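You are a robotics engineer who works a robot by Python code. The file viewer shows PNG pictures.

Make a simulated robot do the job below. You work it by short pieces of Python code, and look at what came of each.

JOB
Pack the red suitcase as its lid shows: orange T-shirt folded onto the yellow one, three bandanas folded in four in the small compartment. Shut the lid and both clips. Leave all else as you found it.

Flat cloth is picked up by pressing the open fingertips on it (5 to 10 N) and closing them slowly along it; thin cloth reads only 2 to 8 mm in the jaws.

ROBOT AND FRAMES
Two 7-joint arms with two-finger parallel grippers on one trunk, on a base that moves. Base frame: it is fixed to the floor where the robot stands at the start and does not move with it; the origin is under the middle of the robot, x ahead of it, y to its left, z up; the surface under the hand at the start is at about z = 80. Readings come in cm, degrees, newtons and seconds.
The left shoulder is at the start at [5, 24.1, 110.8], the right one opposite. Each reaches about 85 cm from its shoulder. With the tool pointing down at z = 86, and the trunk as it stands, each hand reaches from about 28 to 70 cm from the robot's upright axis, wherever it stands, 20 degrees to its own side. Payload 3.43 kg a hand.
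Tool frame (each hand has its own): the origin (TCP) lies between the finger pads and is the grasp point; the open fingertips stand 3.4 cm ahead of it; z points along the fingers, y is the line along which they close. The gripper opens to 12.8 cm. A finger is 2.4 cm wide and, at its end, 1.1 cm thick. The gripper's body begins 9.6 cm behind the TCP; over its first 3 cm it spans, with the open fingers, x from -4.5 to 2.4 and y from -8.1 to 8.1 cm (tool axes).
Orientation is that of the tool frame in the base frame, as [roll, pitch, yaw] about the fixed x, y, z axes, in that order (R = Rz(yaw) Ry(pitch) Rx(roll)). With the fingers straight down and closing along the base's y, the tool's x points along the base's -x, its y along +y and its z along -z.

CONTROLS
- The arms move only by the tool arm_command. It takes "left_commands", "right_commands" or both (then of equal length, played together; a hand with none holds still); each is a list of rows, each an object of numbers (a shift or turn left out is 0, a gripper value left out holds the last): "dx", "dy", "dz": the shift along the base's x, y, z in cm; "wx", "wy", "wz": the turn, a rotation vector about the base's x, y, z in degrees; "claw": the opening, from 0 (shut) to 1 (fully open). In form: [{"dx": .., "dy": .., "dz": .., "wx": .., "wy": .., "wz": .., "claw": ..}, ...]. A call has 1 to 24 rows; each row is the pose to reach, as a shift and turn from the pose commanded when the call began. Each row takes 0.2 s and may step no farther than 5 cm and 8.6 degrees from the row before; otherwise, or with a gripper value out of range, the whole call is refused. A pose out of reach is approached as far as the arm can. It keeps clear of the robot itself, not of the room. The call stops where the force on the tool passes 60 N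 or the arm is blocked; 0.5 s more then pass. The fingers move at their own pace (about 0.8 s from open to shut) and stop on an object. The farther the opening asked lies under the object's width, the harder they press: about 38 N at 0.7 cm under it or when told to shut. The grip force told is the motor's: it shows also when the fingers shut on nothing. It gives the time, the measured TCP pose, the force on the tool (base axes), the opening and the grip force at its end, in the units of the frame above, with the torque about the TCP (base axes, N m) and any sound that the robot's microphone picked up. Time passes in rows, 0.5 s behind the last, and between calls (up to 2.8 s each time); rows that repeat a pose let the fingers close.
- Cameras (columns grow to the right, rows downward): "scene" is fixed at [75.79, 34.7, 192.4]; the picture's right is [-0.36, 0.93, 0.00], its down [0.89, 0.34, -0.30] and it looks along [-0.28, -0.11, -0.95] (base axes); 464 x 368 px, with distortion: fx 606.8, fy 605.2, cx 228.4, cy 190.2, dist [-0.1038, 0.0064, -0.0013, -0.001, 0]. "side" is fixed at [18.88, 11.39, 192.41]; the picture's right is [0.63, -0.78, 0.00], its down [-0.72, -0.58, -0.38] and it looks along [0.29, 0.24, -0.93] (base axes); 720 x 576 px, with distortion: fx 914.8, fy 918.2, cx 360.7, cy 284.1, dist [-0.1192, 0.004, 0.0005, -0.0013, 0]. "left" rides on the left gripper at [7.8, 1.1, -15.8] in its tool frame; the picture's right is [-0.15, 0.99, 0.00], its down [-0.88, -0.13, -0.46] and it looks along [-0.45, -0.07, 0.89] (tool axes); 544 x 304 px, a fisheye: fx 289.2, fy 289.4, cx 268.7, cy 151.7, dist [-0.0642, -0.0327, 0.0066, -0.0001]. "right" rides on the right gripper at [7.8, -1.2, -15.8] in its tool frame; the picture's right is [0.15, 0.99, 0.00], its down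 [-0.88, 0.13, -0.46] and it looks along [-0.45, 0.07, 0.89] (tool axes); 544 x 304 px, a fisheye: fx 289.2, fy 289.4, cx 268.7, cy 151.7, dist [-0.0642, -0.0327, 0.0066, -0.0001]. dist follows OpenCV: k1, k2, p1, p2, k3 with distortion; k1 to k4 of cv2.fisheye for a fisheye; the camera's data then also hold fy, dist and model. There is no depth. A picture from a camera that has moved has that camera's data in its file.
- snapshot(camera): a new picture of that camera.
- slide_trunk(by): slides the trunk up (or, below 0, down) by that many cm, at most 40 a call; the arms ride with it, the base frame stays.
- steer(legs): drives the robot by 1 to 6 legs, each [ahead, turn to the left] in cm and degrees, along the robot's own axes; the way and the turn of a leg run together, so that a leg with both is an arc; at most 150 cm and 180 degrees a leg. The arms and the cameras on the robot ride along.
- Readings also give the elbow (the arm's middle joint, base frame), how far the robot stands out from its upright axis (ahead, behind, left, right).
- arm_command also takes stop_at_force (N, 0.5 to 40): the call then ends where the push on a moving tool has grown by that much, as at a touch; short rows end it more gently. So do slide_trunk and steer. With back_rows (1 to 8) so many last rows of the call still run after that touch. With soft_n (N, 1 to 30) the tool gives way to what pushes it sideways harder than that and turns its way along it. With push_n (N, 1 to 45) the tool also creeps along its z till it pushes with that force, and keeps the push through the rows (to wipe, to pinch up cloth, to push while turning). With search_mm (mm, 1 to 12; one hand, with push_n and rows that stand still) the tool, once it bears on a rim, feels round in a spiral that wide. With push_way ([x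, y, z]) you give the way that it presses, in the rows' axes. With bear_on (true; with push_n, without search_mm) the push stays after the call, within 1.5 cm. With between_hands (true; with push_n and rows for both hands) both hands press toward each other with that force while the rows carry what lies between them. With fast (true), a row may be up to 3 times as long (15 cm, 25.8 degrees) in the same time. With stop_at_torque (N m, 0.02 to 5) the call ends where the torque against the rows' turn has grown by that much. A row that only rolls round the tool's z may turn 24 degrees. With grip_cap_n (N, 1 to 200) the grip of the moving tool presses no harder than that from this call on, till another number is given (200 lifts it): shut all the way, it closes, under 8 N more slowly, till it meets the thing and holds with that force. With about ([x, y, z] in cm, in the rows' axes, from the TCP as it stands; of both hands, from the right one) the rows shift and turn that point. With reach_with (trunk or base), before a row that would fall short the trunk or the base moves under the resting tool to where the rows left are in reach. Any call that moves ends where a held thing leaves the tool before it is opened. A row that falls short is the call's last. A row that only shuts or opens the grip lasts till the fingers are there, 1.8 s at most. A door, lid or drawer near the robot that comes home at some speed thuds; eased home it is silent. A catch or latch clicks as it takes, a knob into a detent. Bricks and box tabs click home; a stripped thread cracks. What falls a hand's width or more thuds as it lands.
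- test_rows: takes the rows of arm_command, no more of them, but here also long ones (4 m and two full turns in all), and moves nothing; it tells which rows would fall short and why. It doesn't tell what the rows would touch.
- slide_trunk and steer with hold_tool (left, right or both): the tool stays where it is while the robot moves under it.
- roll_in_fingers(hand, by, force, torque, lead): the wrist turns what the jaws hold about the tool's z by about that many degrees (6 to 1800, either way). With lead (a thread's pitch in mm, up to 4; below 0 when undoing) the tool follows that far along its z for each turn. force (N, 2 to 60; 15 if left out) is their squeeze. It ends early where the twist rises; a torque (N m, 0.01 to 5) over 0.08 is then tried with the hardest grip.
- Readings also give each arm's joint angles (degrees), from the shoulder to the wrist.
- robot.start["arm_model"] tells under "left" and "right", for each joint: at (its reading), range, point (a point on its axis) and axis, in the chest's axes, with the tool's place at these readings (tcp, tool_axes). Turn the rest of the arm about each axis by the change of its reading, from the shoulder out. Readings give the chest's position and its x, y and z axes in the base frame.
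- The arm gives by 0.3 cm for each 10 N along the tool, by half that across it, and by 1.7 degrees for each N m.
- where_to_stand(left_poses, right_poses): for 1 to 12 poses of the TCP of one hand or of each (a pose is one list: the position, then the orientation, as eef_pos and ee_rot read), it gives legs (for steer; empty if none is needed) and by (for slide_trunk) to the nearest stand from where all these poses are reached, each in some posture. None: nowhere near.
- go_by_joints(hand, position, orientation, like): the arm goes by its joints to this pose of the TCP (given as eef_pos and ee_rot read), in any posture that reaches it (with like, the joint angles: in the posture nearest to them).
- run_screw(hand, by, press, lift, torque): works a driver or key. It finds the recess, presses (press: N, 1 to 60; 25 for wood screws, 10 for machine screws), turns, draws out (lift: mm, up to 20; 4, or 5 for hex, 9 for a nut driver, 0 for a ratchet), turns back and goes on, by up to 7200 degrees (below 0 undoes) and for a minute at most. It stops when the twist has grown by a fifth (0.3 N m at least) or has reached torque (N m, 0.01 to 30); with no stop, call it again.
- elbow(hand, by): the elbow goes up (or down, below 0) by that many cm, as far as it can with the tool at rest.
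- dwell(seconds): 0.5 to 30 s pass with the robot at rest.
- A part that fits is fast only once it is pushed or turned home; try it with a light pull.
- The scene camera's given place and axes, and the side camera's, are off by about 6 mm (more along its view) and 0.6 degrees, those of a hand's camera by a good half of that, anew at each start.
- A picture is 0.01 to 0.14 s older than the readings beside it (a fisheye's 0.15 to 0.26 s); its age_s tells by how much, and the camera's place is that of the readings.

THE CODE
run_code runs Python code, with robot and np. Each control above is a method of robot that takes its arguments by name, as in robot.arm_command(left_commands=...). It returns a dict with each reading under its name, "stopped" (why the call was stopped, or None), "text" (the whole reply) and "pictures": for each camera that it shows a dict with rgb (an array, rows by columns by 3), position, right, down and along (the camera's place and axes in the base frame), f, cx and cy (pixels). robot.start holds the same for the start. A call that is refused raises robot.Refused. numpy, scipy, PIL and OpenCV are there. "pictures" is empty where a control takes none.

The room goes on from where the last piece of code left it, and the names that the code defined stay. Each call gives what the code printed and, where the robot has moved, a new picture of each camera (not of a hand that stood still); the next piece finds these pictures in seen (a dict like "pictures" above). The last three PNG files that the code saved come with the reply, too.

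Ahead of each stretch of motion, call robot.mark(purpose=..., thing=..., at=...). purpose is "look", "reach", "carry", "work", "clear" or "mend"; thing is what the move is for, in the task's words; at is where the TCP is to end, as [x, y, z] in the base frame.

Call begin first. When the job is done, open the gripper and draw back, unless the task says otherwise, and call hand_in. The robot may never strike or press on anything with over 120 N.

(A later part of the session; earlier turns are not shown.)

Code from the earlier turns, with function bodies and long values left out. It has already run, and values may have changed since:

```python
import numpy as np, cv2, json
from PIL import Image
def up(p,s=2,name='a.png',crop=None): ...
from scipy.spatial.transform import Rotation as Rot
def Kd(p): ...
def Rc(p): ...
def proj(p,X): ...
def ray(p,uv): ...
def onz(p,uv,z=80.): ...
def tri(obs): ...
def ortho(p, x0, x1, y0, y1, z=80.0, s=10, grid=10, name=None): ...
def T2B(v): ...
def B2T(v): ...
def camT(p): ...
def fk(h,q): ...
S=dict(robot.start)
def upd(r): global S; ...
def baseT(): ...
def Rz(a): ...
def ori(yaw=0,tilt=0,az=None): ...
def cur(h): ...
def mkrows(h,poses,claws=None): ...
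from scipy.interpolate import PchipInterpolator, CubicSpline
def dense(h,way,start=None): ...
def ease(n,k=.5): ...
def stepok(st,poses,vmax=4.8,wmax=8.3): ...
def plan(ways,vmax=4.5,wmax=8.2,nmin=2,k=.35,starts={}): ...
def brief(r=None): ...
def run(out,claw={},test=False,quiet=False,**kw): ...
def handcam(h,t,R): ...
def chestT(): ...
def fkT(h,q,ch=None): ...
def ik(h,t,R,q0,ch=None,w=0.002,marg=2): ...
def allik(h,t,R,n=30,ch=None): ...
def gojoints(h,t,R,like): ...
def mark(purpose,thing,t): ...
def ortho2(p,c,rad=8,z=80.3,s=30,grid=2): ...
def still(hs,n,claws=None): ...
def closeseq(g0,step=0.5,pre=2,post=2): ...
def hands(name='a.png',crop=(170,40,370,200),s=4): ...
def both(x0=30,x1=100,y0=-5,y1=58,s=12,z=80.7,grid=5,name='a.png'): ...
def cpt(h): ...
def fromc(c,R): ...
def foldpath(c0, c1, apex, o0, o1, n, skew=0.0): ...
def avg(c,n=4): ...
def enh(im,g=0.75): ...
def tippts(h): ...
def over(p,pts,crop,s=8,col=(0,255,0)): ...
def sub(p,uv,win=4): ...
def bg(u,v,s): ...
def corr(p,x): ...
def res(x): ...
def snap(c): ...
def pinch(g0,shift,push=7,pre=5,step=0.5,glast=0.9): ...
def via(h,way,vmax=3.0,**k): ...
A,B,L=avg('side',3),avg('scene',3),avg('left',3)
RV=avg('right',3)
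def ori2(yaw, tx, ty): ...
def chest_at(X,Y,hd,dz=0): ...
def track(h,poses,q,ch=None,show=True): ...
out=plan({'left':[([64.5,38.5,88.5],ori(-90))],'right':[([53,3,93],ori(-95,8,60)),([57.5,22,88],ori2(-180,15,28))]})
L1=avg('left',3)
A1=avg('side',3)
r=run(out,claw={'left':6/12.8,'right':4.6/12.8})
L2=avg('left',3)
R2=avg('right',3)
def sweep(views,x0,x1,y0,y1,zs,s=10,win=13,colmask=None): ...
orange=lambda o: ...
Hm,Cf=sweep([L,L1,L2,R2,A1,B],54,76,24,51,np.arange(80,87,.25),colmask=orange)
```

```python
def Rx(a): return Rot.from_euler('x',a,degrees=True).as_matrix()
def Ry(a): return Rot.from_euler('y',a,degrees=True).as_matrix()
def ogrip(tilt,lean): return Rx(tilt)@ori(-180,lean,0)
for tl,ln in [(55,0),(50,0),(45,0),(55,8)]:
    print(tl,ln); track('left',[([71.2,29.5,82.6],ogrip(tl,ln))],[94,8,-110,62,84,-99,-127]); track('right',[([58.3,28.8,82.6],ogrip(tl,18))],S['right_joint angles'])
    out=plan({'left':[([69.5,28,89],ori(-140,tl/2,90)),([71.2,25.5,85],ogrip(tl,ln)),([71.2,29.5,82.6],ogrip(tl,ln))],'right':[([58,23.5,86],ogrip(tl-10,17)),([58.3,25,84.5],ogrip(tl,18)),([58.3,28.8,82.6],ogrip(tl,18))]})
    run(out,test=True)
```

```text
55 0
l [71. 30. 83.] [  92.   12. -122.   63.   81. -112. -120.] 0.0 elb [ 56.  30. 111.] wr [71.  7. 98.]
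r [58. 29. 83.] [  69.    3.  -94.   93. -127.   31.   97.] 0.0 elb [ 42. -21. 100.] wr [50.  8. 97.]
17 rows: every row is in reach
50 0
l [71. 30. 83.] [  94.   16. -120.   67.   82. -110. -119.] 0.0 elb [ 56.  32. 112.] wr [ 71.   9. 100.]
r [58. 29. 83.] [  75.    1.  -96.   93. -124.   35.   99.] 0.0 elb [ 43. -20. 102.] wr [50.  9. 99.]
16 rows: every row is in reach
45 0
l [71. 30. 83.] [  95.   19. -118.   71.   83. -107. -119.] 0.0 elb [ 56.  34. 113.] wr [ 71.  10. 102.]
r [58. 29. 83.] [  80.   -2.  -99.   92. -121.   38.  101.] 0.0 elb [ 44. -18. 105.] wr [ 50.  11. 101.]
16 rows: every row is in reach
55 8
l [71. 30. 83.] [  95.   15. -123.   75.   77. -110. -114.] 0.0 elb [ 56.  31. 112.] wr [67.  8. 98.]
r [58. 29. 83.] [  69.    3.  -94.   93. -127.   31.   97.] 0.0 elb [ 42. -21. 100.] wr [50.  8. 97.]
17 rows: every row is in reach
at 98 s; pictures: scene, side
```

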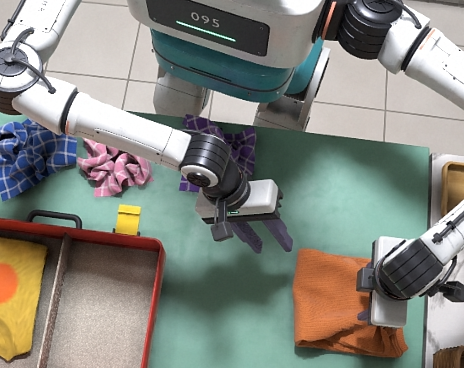

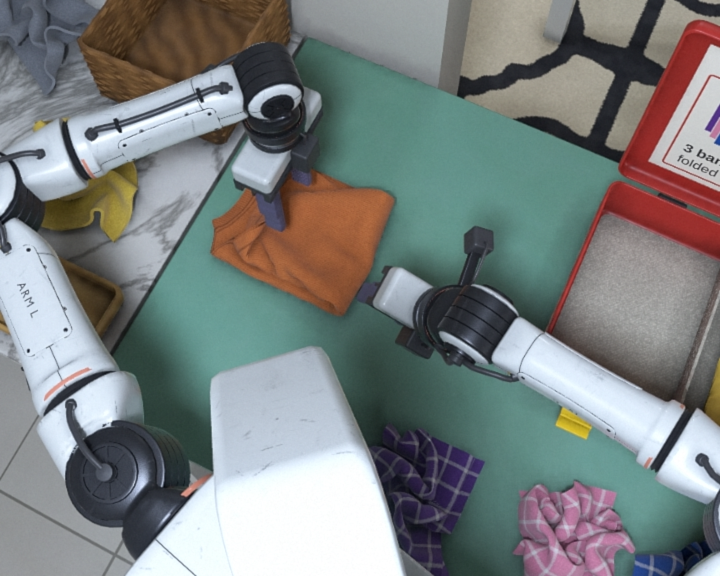

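```python
out=plan({'left':[([69.5,27,89.5],ori(-140,27,90)),([71.2,23.8,86],ogrip(50,0)),([71.2,24.5,83.3],ogrip(55,0))],'right':[([58,22.5,86],ogrip(45,17)),([58.3,24,83.3],ogrip(55,18))]})
r=run(out,claw={'left':4.2/12.8,'right':4.2/12.8})
L3=avg('left',3); R3=avg('right',3)
def orthoX(p,X,y0,y1,z0,z1,s=30,grid=1):
    H=int((z1-z0)*s); W=int((y1-y0)*s); Z,Y=np.meshgrid(z1-(np.arange(H)+.5)/s,y1-(np.arange(W)+.5)/s,indexing='ij')
    uv=proj(p,np.c_[np.full(Z.size,X),Y.ravel(),Z.ravel()]).astype(np.float32)
    im=cv2.remap(p['rgb'],uv[:,0].reshape(H,W),uv[:,1].reshape(H,W),cv2.INTER_CUBIC); ov=im.copy()
    for z in np.arange(np.ceil(z0),z1,grid): r=int((z1-z)*s); cv2.line(ov,(0,r),(W,r),(255,255,255),1); cv2.putText(im,'%g'%z,(2,r-2),0,.45,(255,255,0),1)
    for y in np.arange(np.ceil(y0),y1,grid): c=int((y1-y)*s); cv2.line(ov,(c,0),(c,H),(255,255,255),1); cv2.putText(im,'%g'%y,(c+2,12),0,.45,(255,255,0),1)
    return cv2.addWeighted(im,.75,ov,.25,0)
Image.fromarray(enh(np.hstack([orthoX(L3,73.5,22,42,78,90,40),orthoX(R3,56.2,22,42,78,90,40)]))).save('a.png')
hands('b.png',(100,0,440,220),2.5)
```

```text
stopped: None | t 101.5
left tip [71.15 24.42 83.29] tilt 56 az 90 y [ 0.01 -0.56 -0.83] F [-0.6 -0.7  0.1] gap 4.24 grip 0.0 q [93.2, 1.0, -127.5, 52.3, 88.5, -111.4, -121.4]
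right tip [58.21 23.94 83.31] tilt 57 az 68 y [ 0.   -0.57 -0.82] F [ 1.4 -1.9 -2.1] gap 4.19 grip 0.0 q [78.1, 11.0, -100.6, 100.1, -124.0, 24.4, 101.2]
left joints allow a turn about the tool's z of: [50.0, -290.0] | right joints allow a turn about the tool's z of: [120.0, -330.0]
at 101 s; pictures: scene, right, left, side, a.png, b.png
```

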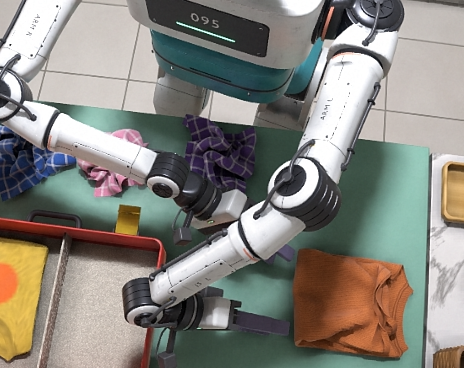

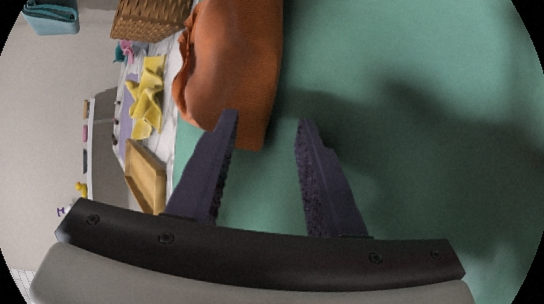

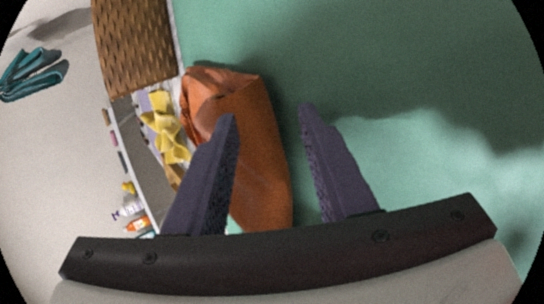

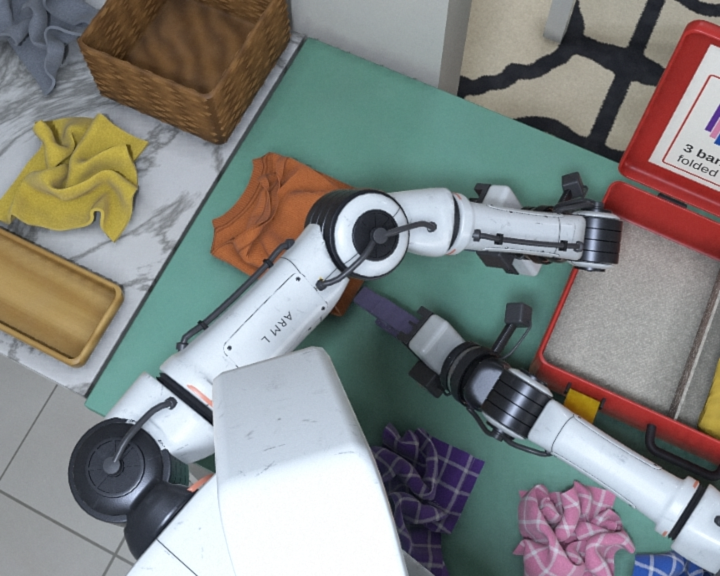

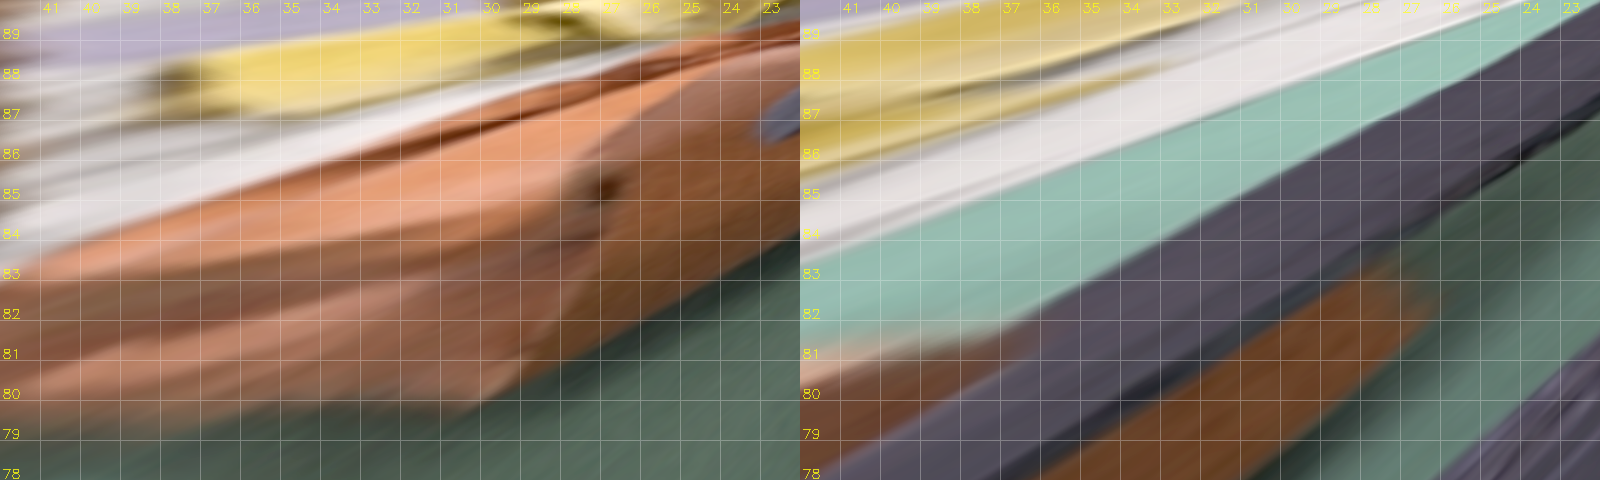

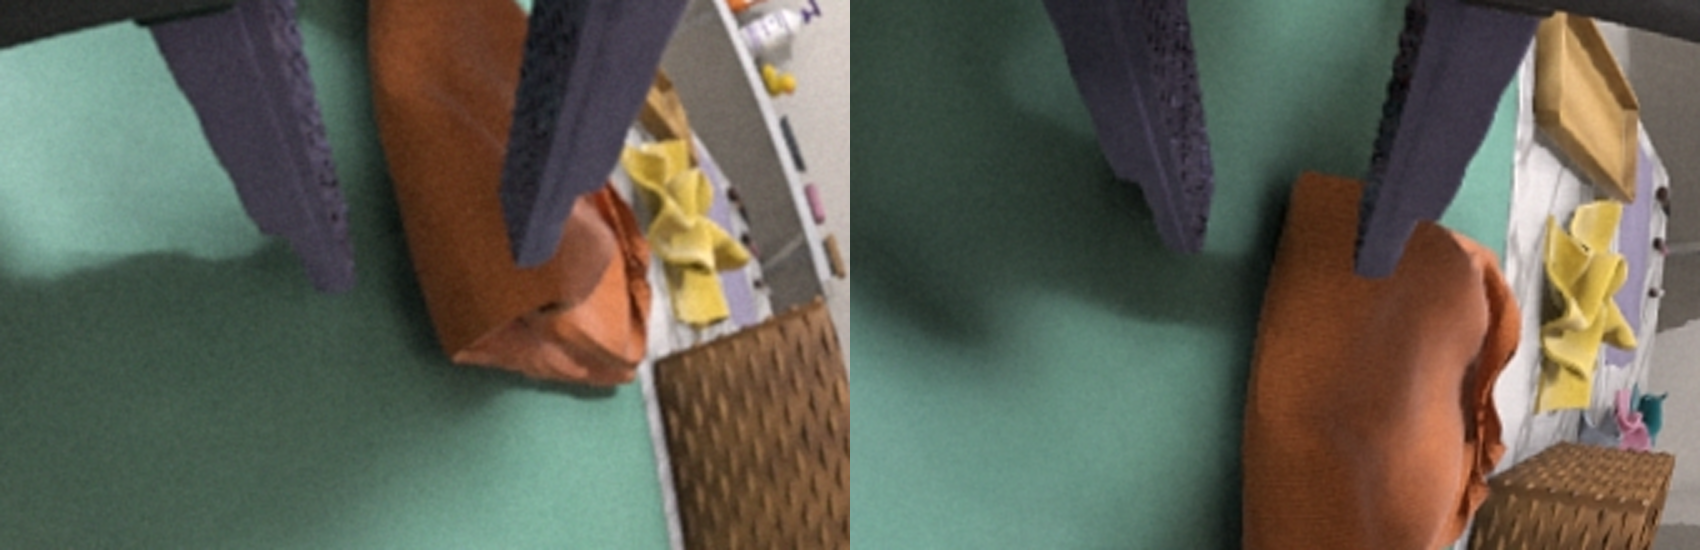

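```python
out=plan({'left':[([71.1,27,83.25],ogrip(55,0)),([71.1,30.6,83.2],ogrip(55,0))],'right':[([58.4,26,83.15],ogrip(56,18)),([58.5,29.3,83.1],ogrip(56,18))]},vmax=1.2)
r=run(out,claw={'left':5.4/12.8,'right':4.8/12.8},stop_at_force=7)
hands('b.png',(100,0,440,220),2.5); a,b=both(50,80,20,54,s=18,z=82,grid=2)
```

```text
stopped: stopped in row 6 (right hand): the force on the tool changed by as much as was asked; the commanded pose now lies on the row's line, as far along as the tool got | t 104.4
left tip [71.12 29.65 83.25] tilt 54 az 90 y [-0.   -0.58 -0.81] F [-0.4 -0.2 -0.5] gap 5.43 grip 0.0 q [96.8, 10.3, -129.2, 64.3, 88.3, -107.9, -118.8]
right tip [58.61 28.31 83.14] tilt 58 az 68 y [-0.   -0.56 -0.83] F [ 0.8  0.1 -2.5] gap 4.79 grip 0.0 q [75.1, 3.7, -98.9, 93.9, -127.4, 25.7, 103.7]
left joints allow a turn about the tool's z of: [50.0, -290.0] | right joints allow a turn about the tool's z of: [120.0, -330.0] | stopped in row 6 (right hand): the force on the tool changed by as much as was asked; the commanded pose now lies on the row's line, as far along as the tool got
at 104 s; pictures: scene, right, left, side, b.png, a.png
```

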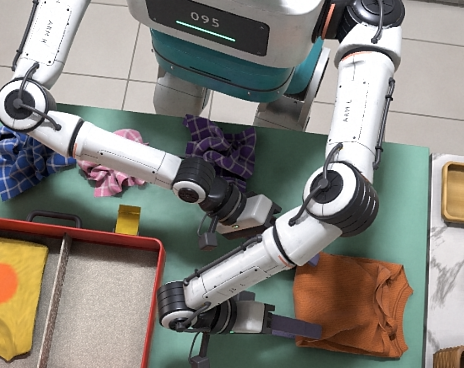

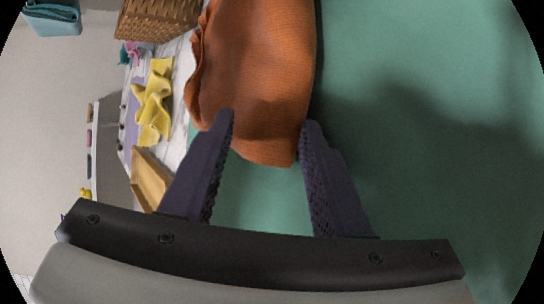

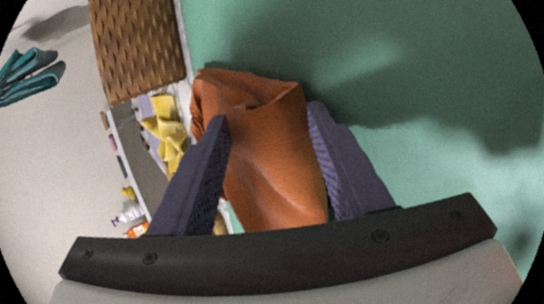

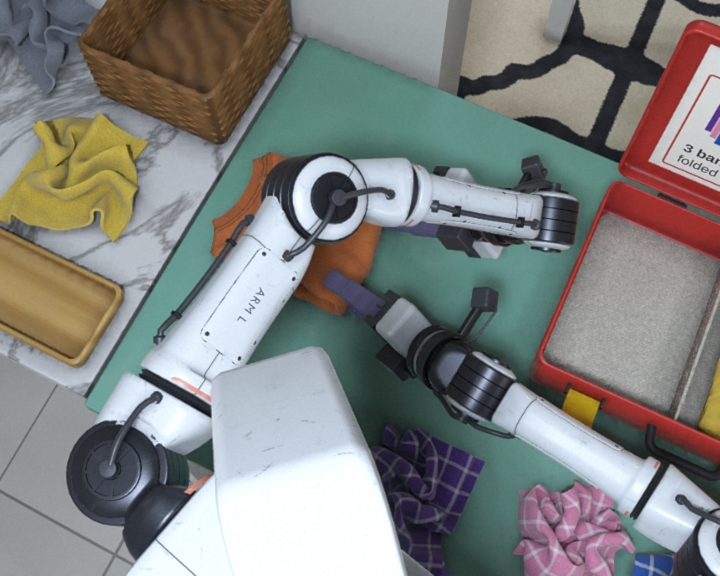

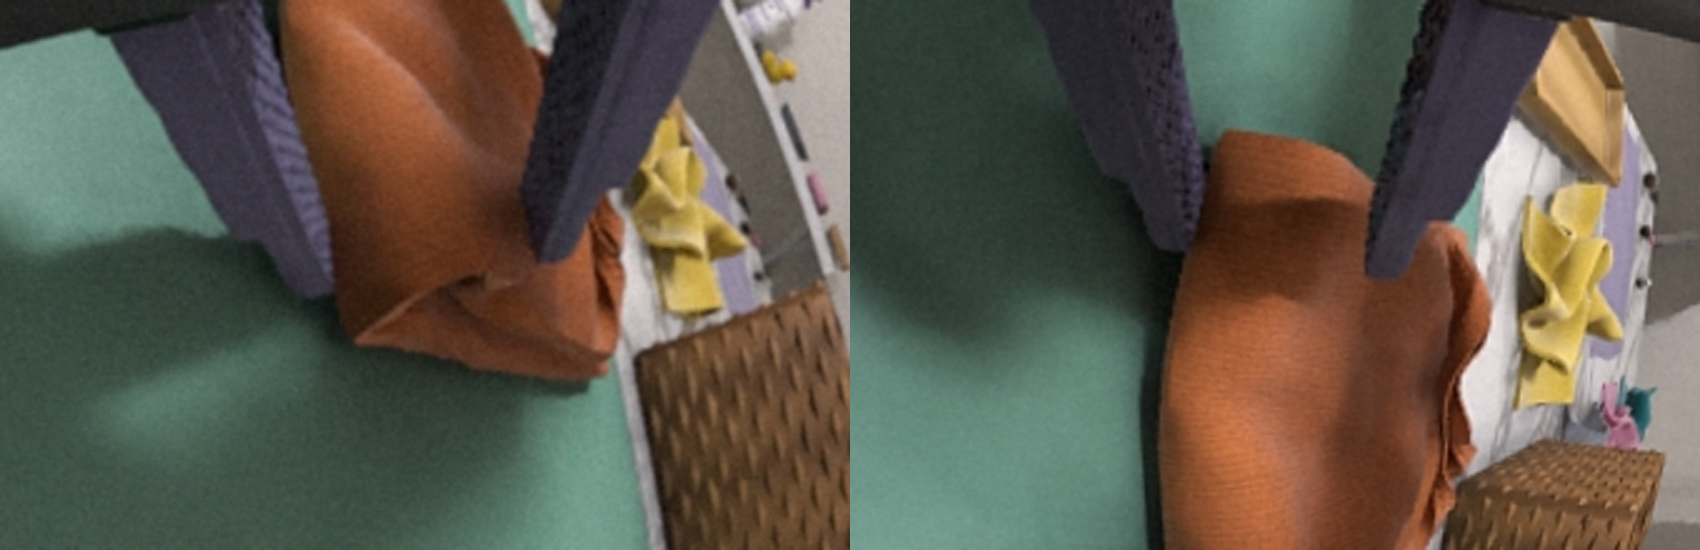

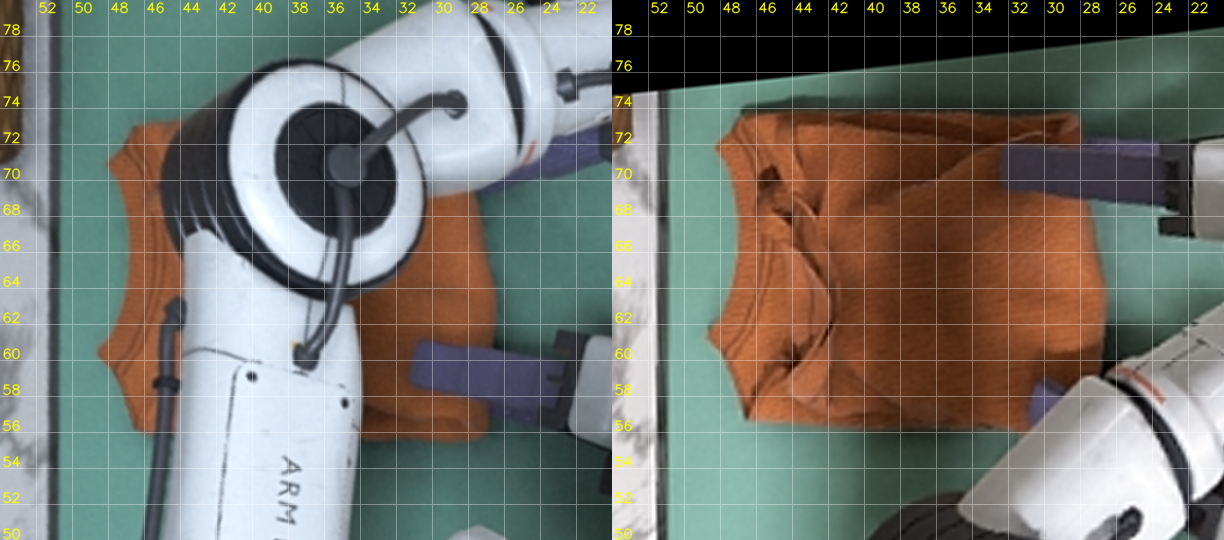

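```python
mark('carry','orange T-shirt (into the large compartment)',[65,-28,88])
tl,Rl=cur('left'); tr_,Rr_=cur('right'); Rr_=ogrip(55,18); Rl=ogrip(54,0)
P_l=[[71.1,30.3,83.25],[71.1,30.9,83.25],[71.1,30.9,83.0],[71.1,30.8,82.7],[71.1,30.7,82.4],[71.1,30.6,82.1],[71.1,30.6,82.1],[71.1,30.6,82.1],[71.1,30.6,82.1]]
P_r=[[58.55,29.0,83.25],[58.55,29.6,83.25],[58.55,29.6,83.05],[58.55,29.5,82.8],[58.55,29.4,82.55],[58.55,29.3,82.3],[58.55,29.3,82.3],[58.55,29.3,82.3],[58.55,29.3,82.3]]
cl=np.array([5.4,5.4,4.4,3.4,2.4,1.6,1.6,0,0])/12.8; cr=np.array([4.8,4.8,4.0,3.2,2.4,1.6,1.6,0,0])/12.8
out={'left':[(np.array(p),Rl) for p in P_l],'right':[(np.array(p),Rr_) for p in P_r]}
r=run(out,claw={'left':cl,'right':cr})
hands('b.png',(100,0,440,220),2.5); a,b=both(50,80,20,54,s=18,z=82,grid=2)
```

```text
stopped: None | t 111.3
left tip [71.14 30.58 82.09] tilt 54 az 90 y [ 0.   -0.58 -0.81] F [-0.5  0.   0.5] gap 0.79 grip 21.4 q [95.7, 11.7, -129.3, 65.0, 87.2, -106.7, -118.3]
right tip [58.53 29.38 82.26] tilt 57 az 69 y [ 0.   -0.57 -0.82] F [ 1.8  0.3 -1.7] gap 0.81 grip 14.3 q [74.1, 1.5, -99.1, 91.6, -127.3, 26.1, 102.8]
left joints allow a turn about the tool's z of: [50.0, -290.0] | right joints allow a turn about the tool's z of: [120.0, -330.0]
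at 111 s; pictures: scene, right, left, side, b.png, a.png
```

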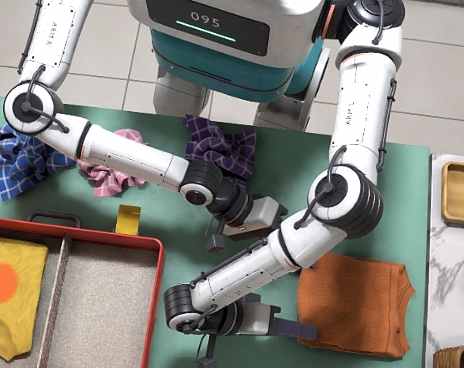

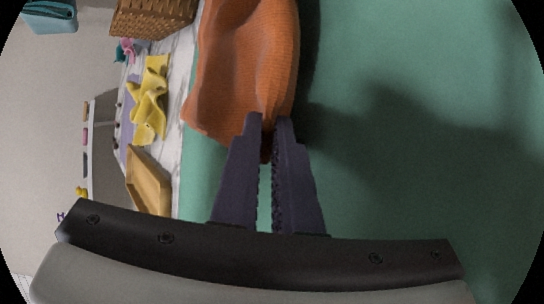

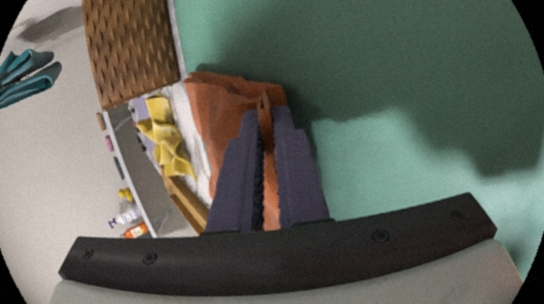

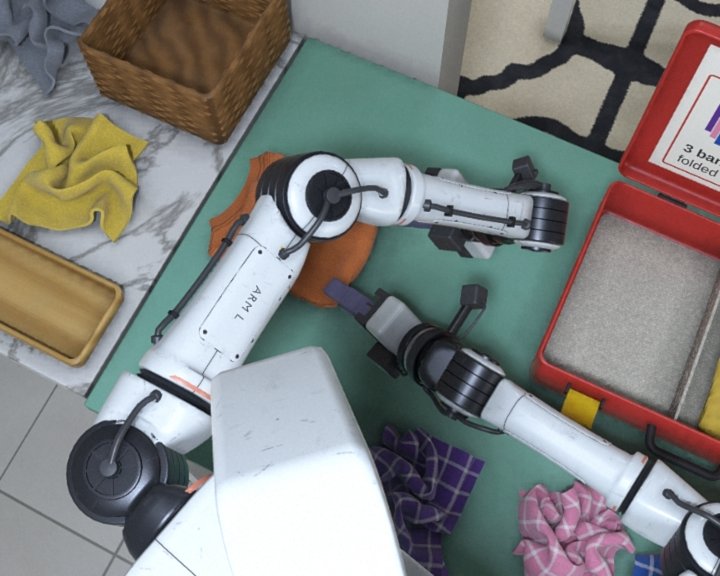

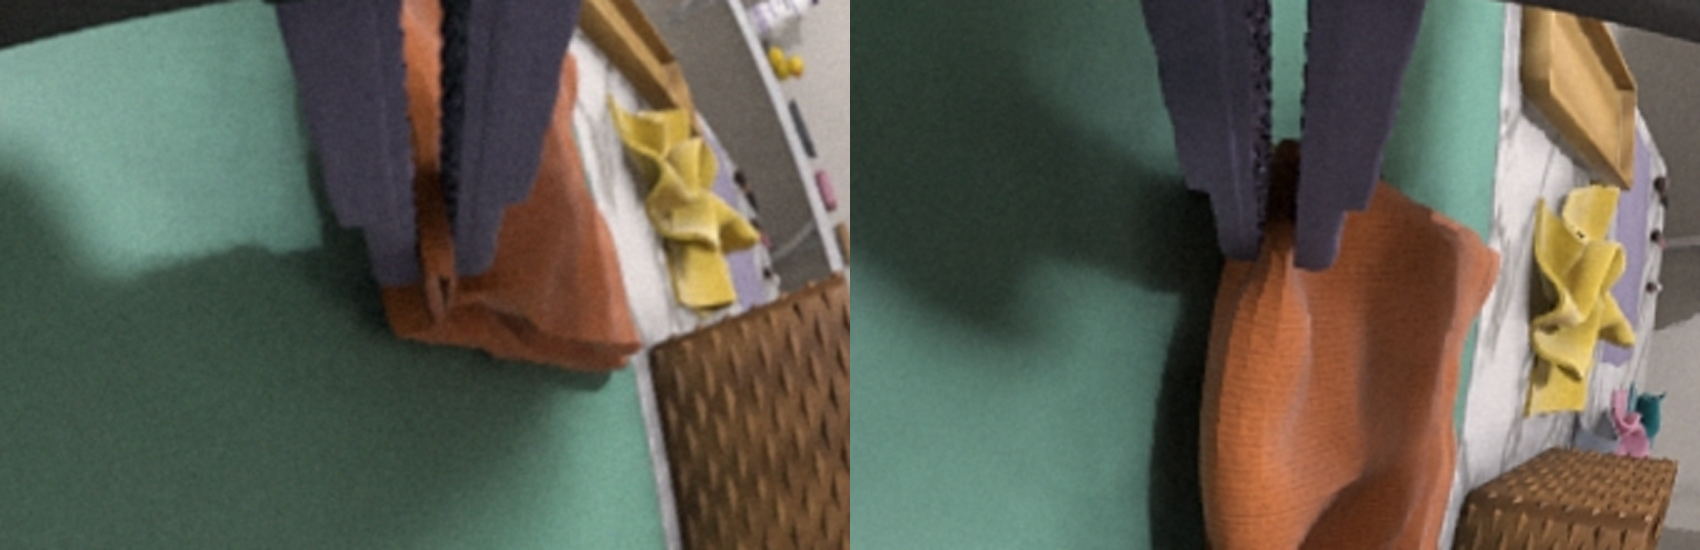

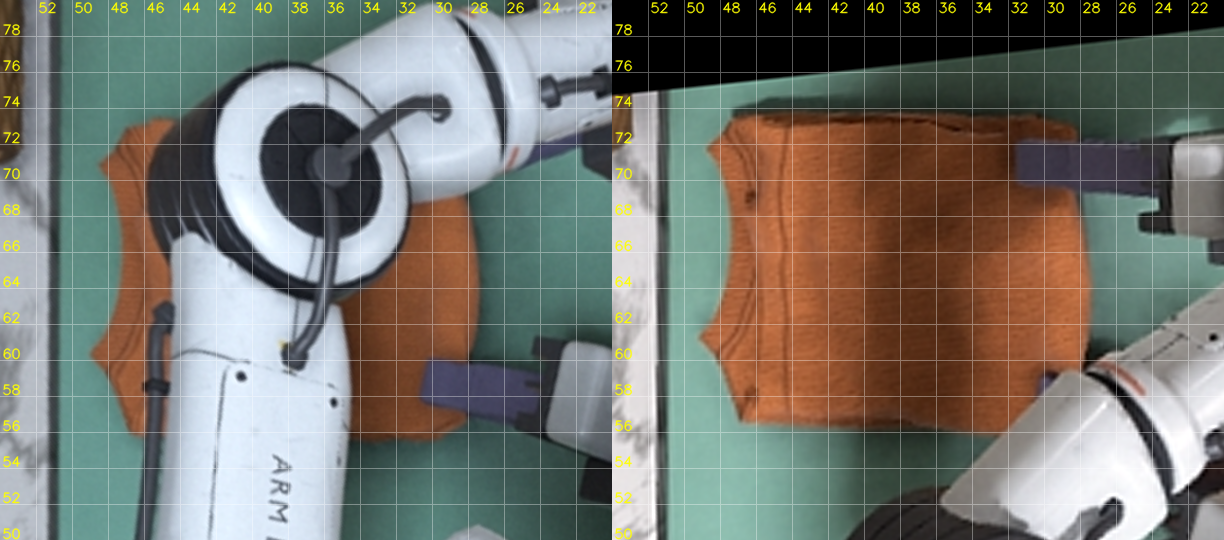

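```python
def pair(C,psi,tilt,lL,lR,sp=12.65,skew=0.):
    Z=Rz(psi); C=np.array(C,float); d=Z@[sp/2,skew/2,0]
    return {'left':(C+d,Z@Rx(tilt)@ori(-180,lL,0)),'right':(C-d,Z@Rx(tilt)@ori(-180,lR,0))}
def pairpath(K,vmax=4.0,wmax=8.0,k=.4,fn=None):
    fn=fn or pair
    K=np.array(K,float); W=[fn(k_[:3],*k_[3:]) for k_ in K]; s=[0]
    for a,b in zip(W[:-1],W[1:]):
        s.append(s[-1]+max(max(np.linalg.norm(b[h][0]-a[h][0])/vmax,np.degrees(Rot.from_matrix(b[h][1]@a[h][1].T).magnitude())/wmax) for h in a))
    pc=PchipInterpolator(s,K)
    for n in range(2,200):
        Q=[fn(v[:3],*v[3:]) for v in pc(ease(n,k)*s[-1])]; out={h:[q[h] for q in Q] for h in('left','right')}
        if all(stepok(cur(h),out[h],vmax,wmax) for h in out): return out
K=[[64.85,30,82.2,0,54.5,0,18,12.6,1.2],[64.5,27,92,5,35,-3,18,12.6,.8],[64,21,104,15,10,-8,18,12.6,.4],[65,11,111,35,-15,-15,14,12.7,0],[71,-10,112,70,-40,-22,8,12.7,0],[79,-27.6,111,90,-52,-27,3,12.7,0]]
out=pairpath(K,vmax=3.6); t=run(out,test=True)
ql=track('left',out['left'][2::4],S['left_joint angles']); qr=track('right',out['right'][2::4],S['right_joint angles'])
```

```text
30 rows: every row is in reach
l [71. 29. 88.] [ 104.   18. -123.   69.   94. -108. -120.] 0.0 elb [ 55.  33. 117.] wr [ 73.  11. 108.]
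l [70. 26. 98.] [ 114.   25. -112.   65.  106. -112. -123.] 0.0 elb [ 53.  37. 122.] wr [ 74.  16. 122.]
l [ 70.  21. 107.] [ 119.   28. -102.   55.  119. -112. -115.] 0.0 elb [ 52.  39. 124.] wr [ 75.  22. 134.]
l [ 70.  12. 111.] [121.  36. -96.  68. 126. -92. -92.] 0.0 elb [ 51.  43. 124.] wr [ 71.  24. 136.]
l [ 72.   3. 112.] [122.  35. -97.  85. 115. -66. -62.] 0.0 elb [ 50.  43. 125.] wr [ 64.  18. 133.]
l [ 74.  -7. 112.] [ 124.   21. -102.   85.   96.  -52.  -32.] 0.0 elb [ 51.  36. 127.] wr [ 61.   7. 130.]
l [ 77. -16. 111.] [ 122.    3. -107.   70.   84.  -49.  -15.] 0.0 elb [ 50.  26. 127.] wr [ 60.  -3. 127.]
r [58. 28. 88.] [  87.   -1.  -95.   94. -108.   41.   93.] 0.0 elb [ 44. -20. 109.] wr [ 51.  10. 107.]
r [58. 23. 98.] [103.  -5. -84.  86. -88.  68.  76.] 0.0 elb [ 44. -17. 118.] wr [ 51.  12. 121.]
r [ 58.  16. 107.] [117.  -8. -79.  74. -79.  92.  52.] 0.0 elb [ 41. -15. 125.] wr [ 51.  12. 133.]
r [ 61.   4. 111.] [123.   2. -81.  79. -82. 101.  23.] 0.0 elb [ 39. -20. 128.] wr [ 50.   7. 136.]
r [ 65.  -8. 112.] [121.  22. -85.  94. -93.  94.  -4.] 0.0 elb [ 36. -30. 126.] wr [ 50.  -5. 134.]
r [ 71. -20. 112.] [ 116.   39.  -86.   96. -101.   79.  -32.] 0.0 elb [ 32. -38. 122.] wr [ 52. -18. 132.]
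r [ 76. -29. 111.] [ 109.   47.  -85.   85. -100.   65.  -59.] 0.0 elb [ 29. -40. 118.] wr [ 55. -29. 129.]
at 111 s; pictures: scene, side
```

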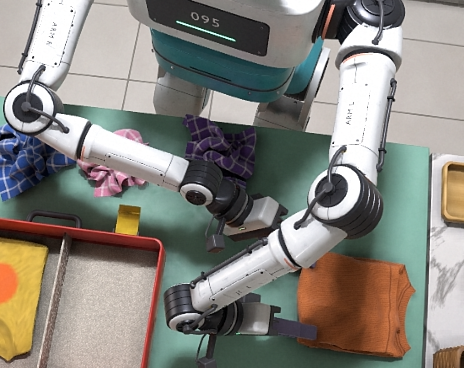

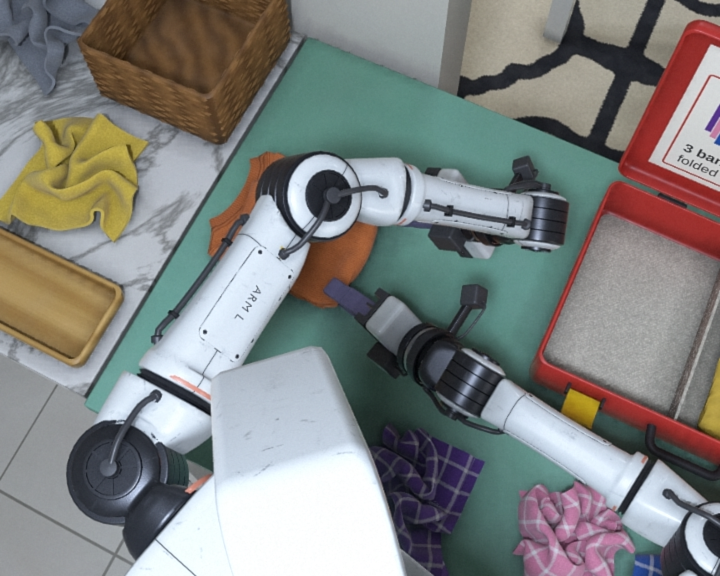

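```python
OUT=out
r=run({h:OUT[h][:15] for h in OUT})
up(enh(avg('scene',2)['rgb']),2.5,'a.png'); hands('b.png',(0,0,544,304),1.6)
```

```text
stopped: None | t 114.8
left tip [ 70.28  12.4  111.21] tilt 25 az -92 y [ 0.6  -0.73  0.33] F [-0.1 -1.3  0.2] gap 0.75 grip 20.1 q [125.7, 35.0, -103.7, 67.7, 131.7, -89.7, -94.0]
right tip [ 60.57   4.23 111.25] tilt 23 az -15 y [ 0.6  -0.72  0.34] F [ 1.2  2.3 -0.3] gap 0.78 grip 13.4 q [126.0, 2.1, -85.5, 79.5, -78.7, 97.9, 23.0]
left joints allow a turn about the tool's z of: [80.0, -280.0] | right joints allow a turn about the tool's z of: [150.0, -190.0]
at 116 s; pictures: scene, right, left, side, a.png, b.png
```

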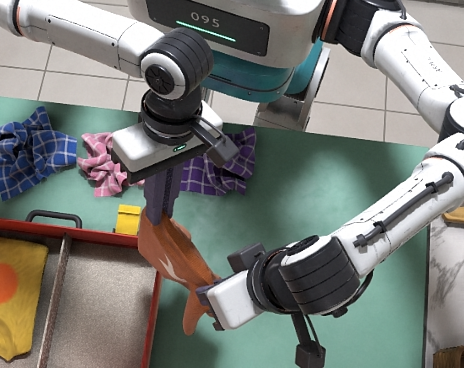

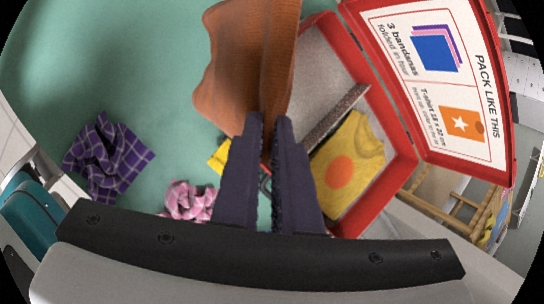

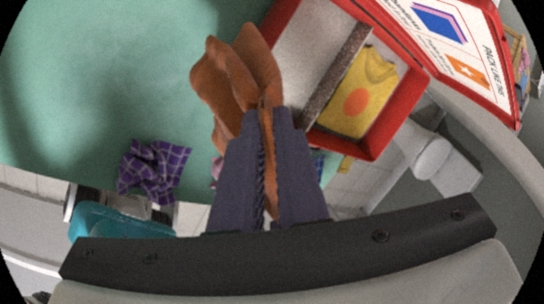

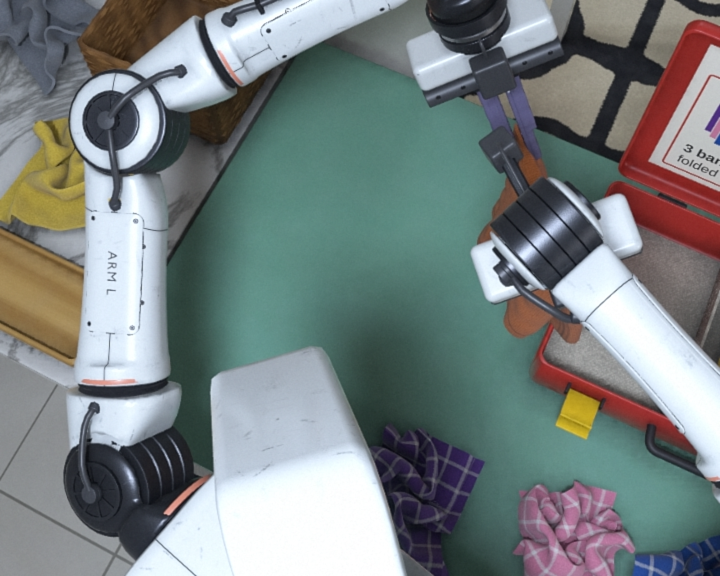

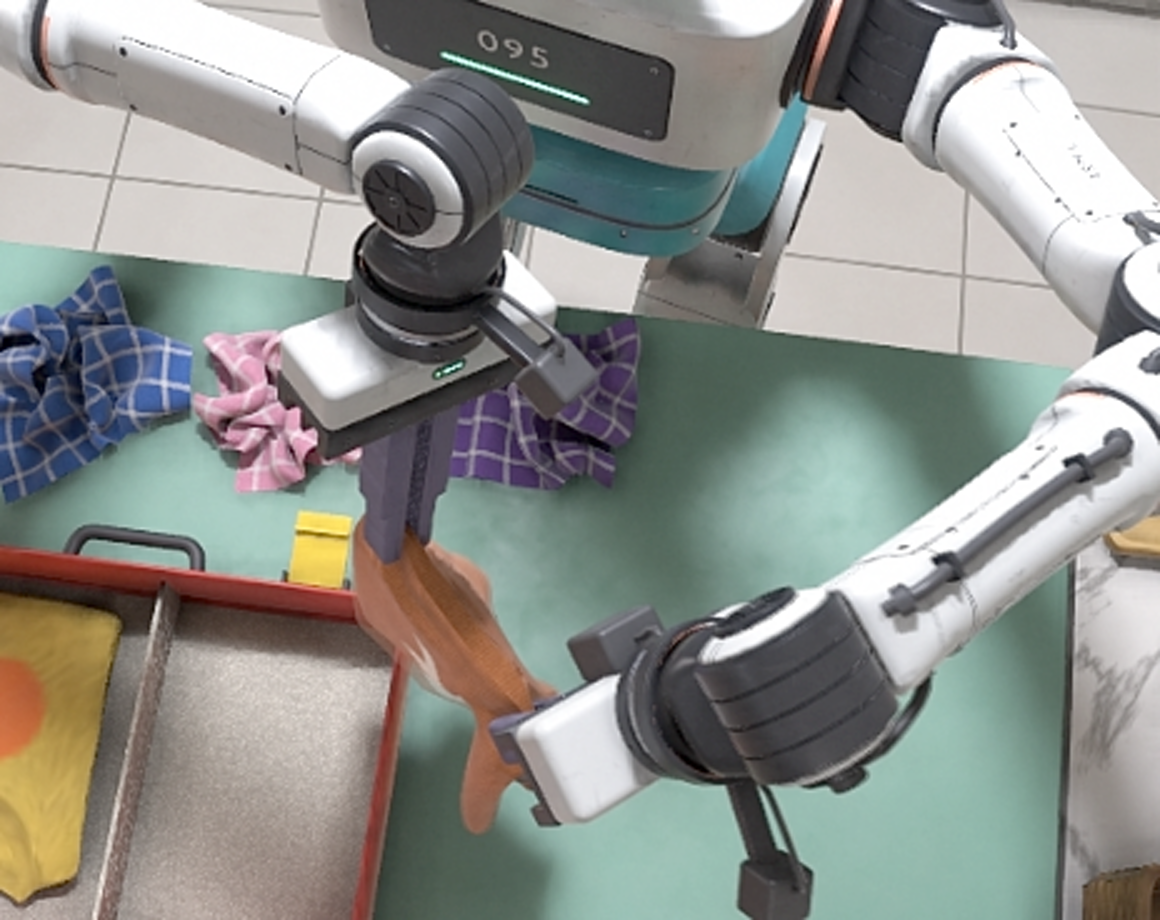

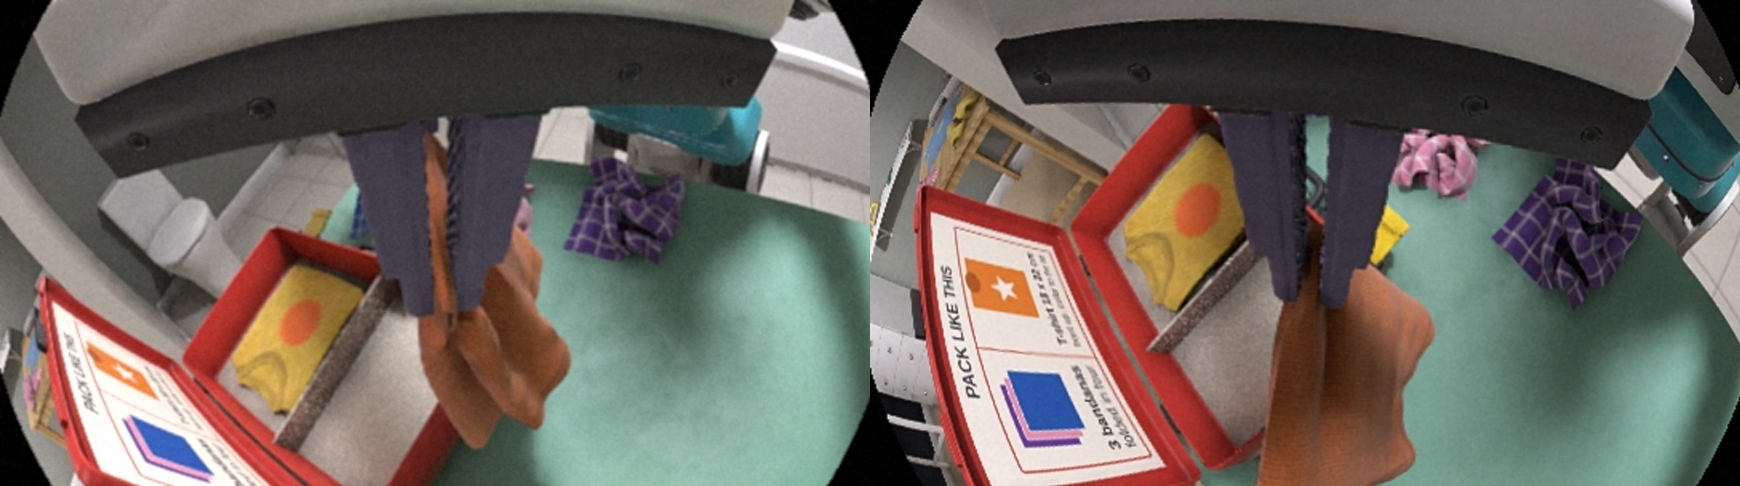

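```python
out={h:[(t+[0,0,1.6*min(1,(i+1)/2)*(1 if i<11 else (15-i)/5)],R) for i,(t,R) in enumerate(OUT[h][15:])] for h in OUT}
t=run(out,test=True)
if 'every row' in t['text']:
    r=run(out); up(enh(avg('scene',2)['rgb']),2.5,'a.png'); L,Rr=avg('left',3),avg('right',3); up(enh(L['rgb']),2.5,'b.png'); up(enh(Rr['rgb']),2.5,'c.png')
```

```text
15 rows: every row is in reach
stopped: None | t 120.5
left tip [ 78.95 -21.26 111.39] tilt 57 az -33 y [ 0.61 -0.    0.79] F [-0.3 -2.3 -2. ] gap 0.74 grip 20.5 q [125.2, -12.7, -120.6, 53.4, 95.7, -42.6, -14.4]
right tip [ 78.95 -33.89 111.28] tilt 52 az 4 y [ 0.62 -0.01  0.79] F [-0.6  1.2 -1.2] gap 0.78 grip 13.2 q [107.2, 46.4, -85.5, 72.1, -92.6, 58.6, -76.3]
left joints allow a turn about the tool's z of: [150.0, -180.0] | right joints allow a turn about the tool's z of: [250.0, -90.0]
at 122 s; pictures: scene, right, left, side, a.png, b.png, c.png
```

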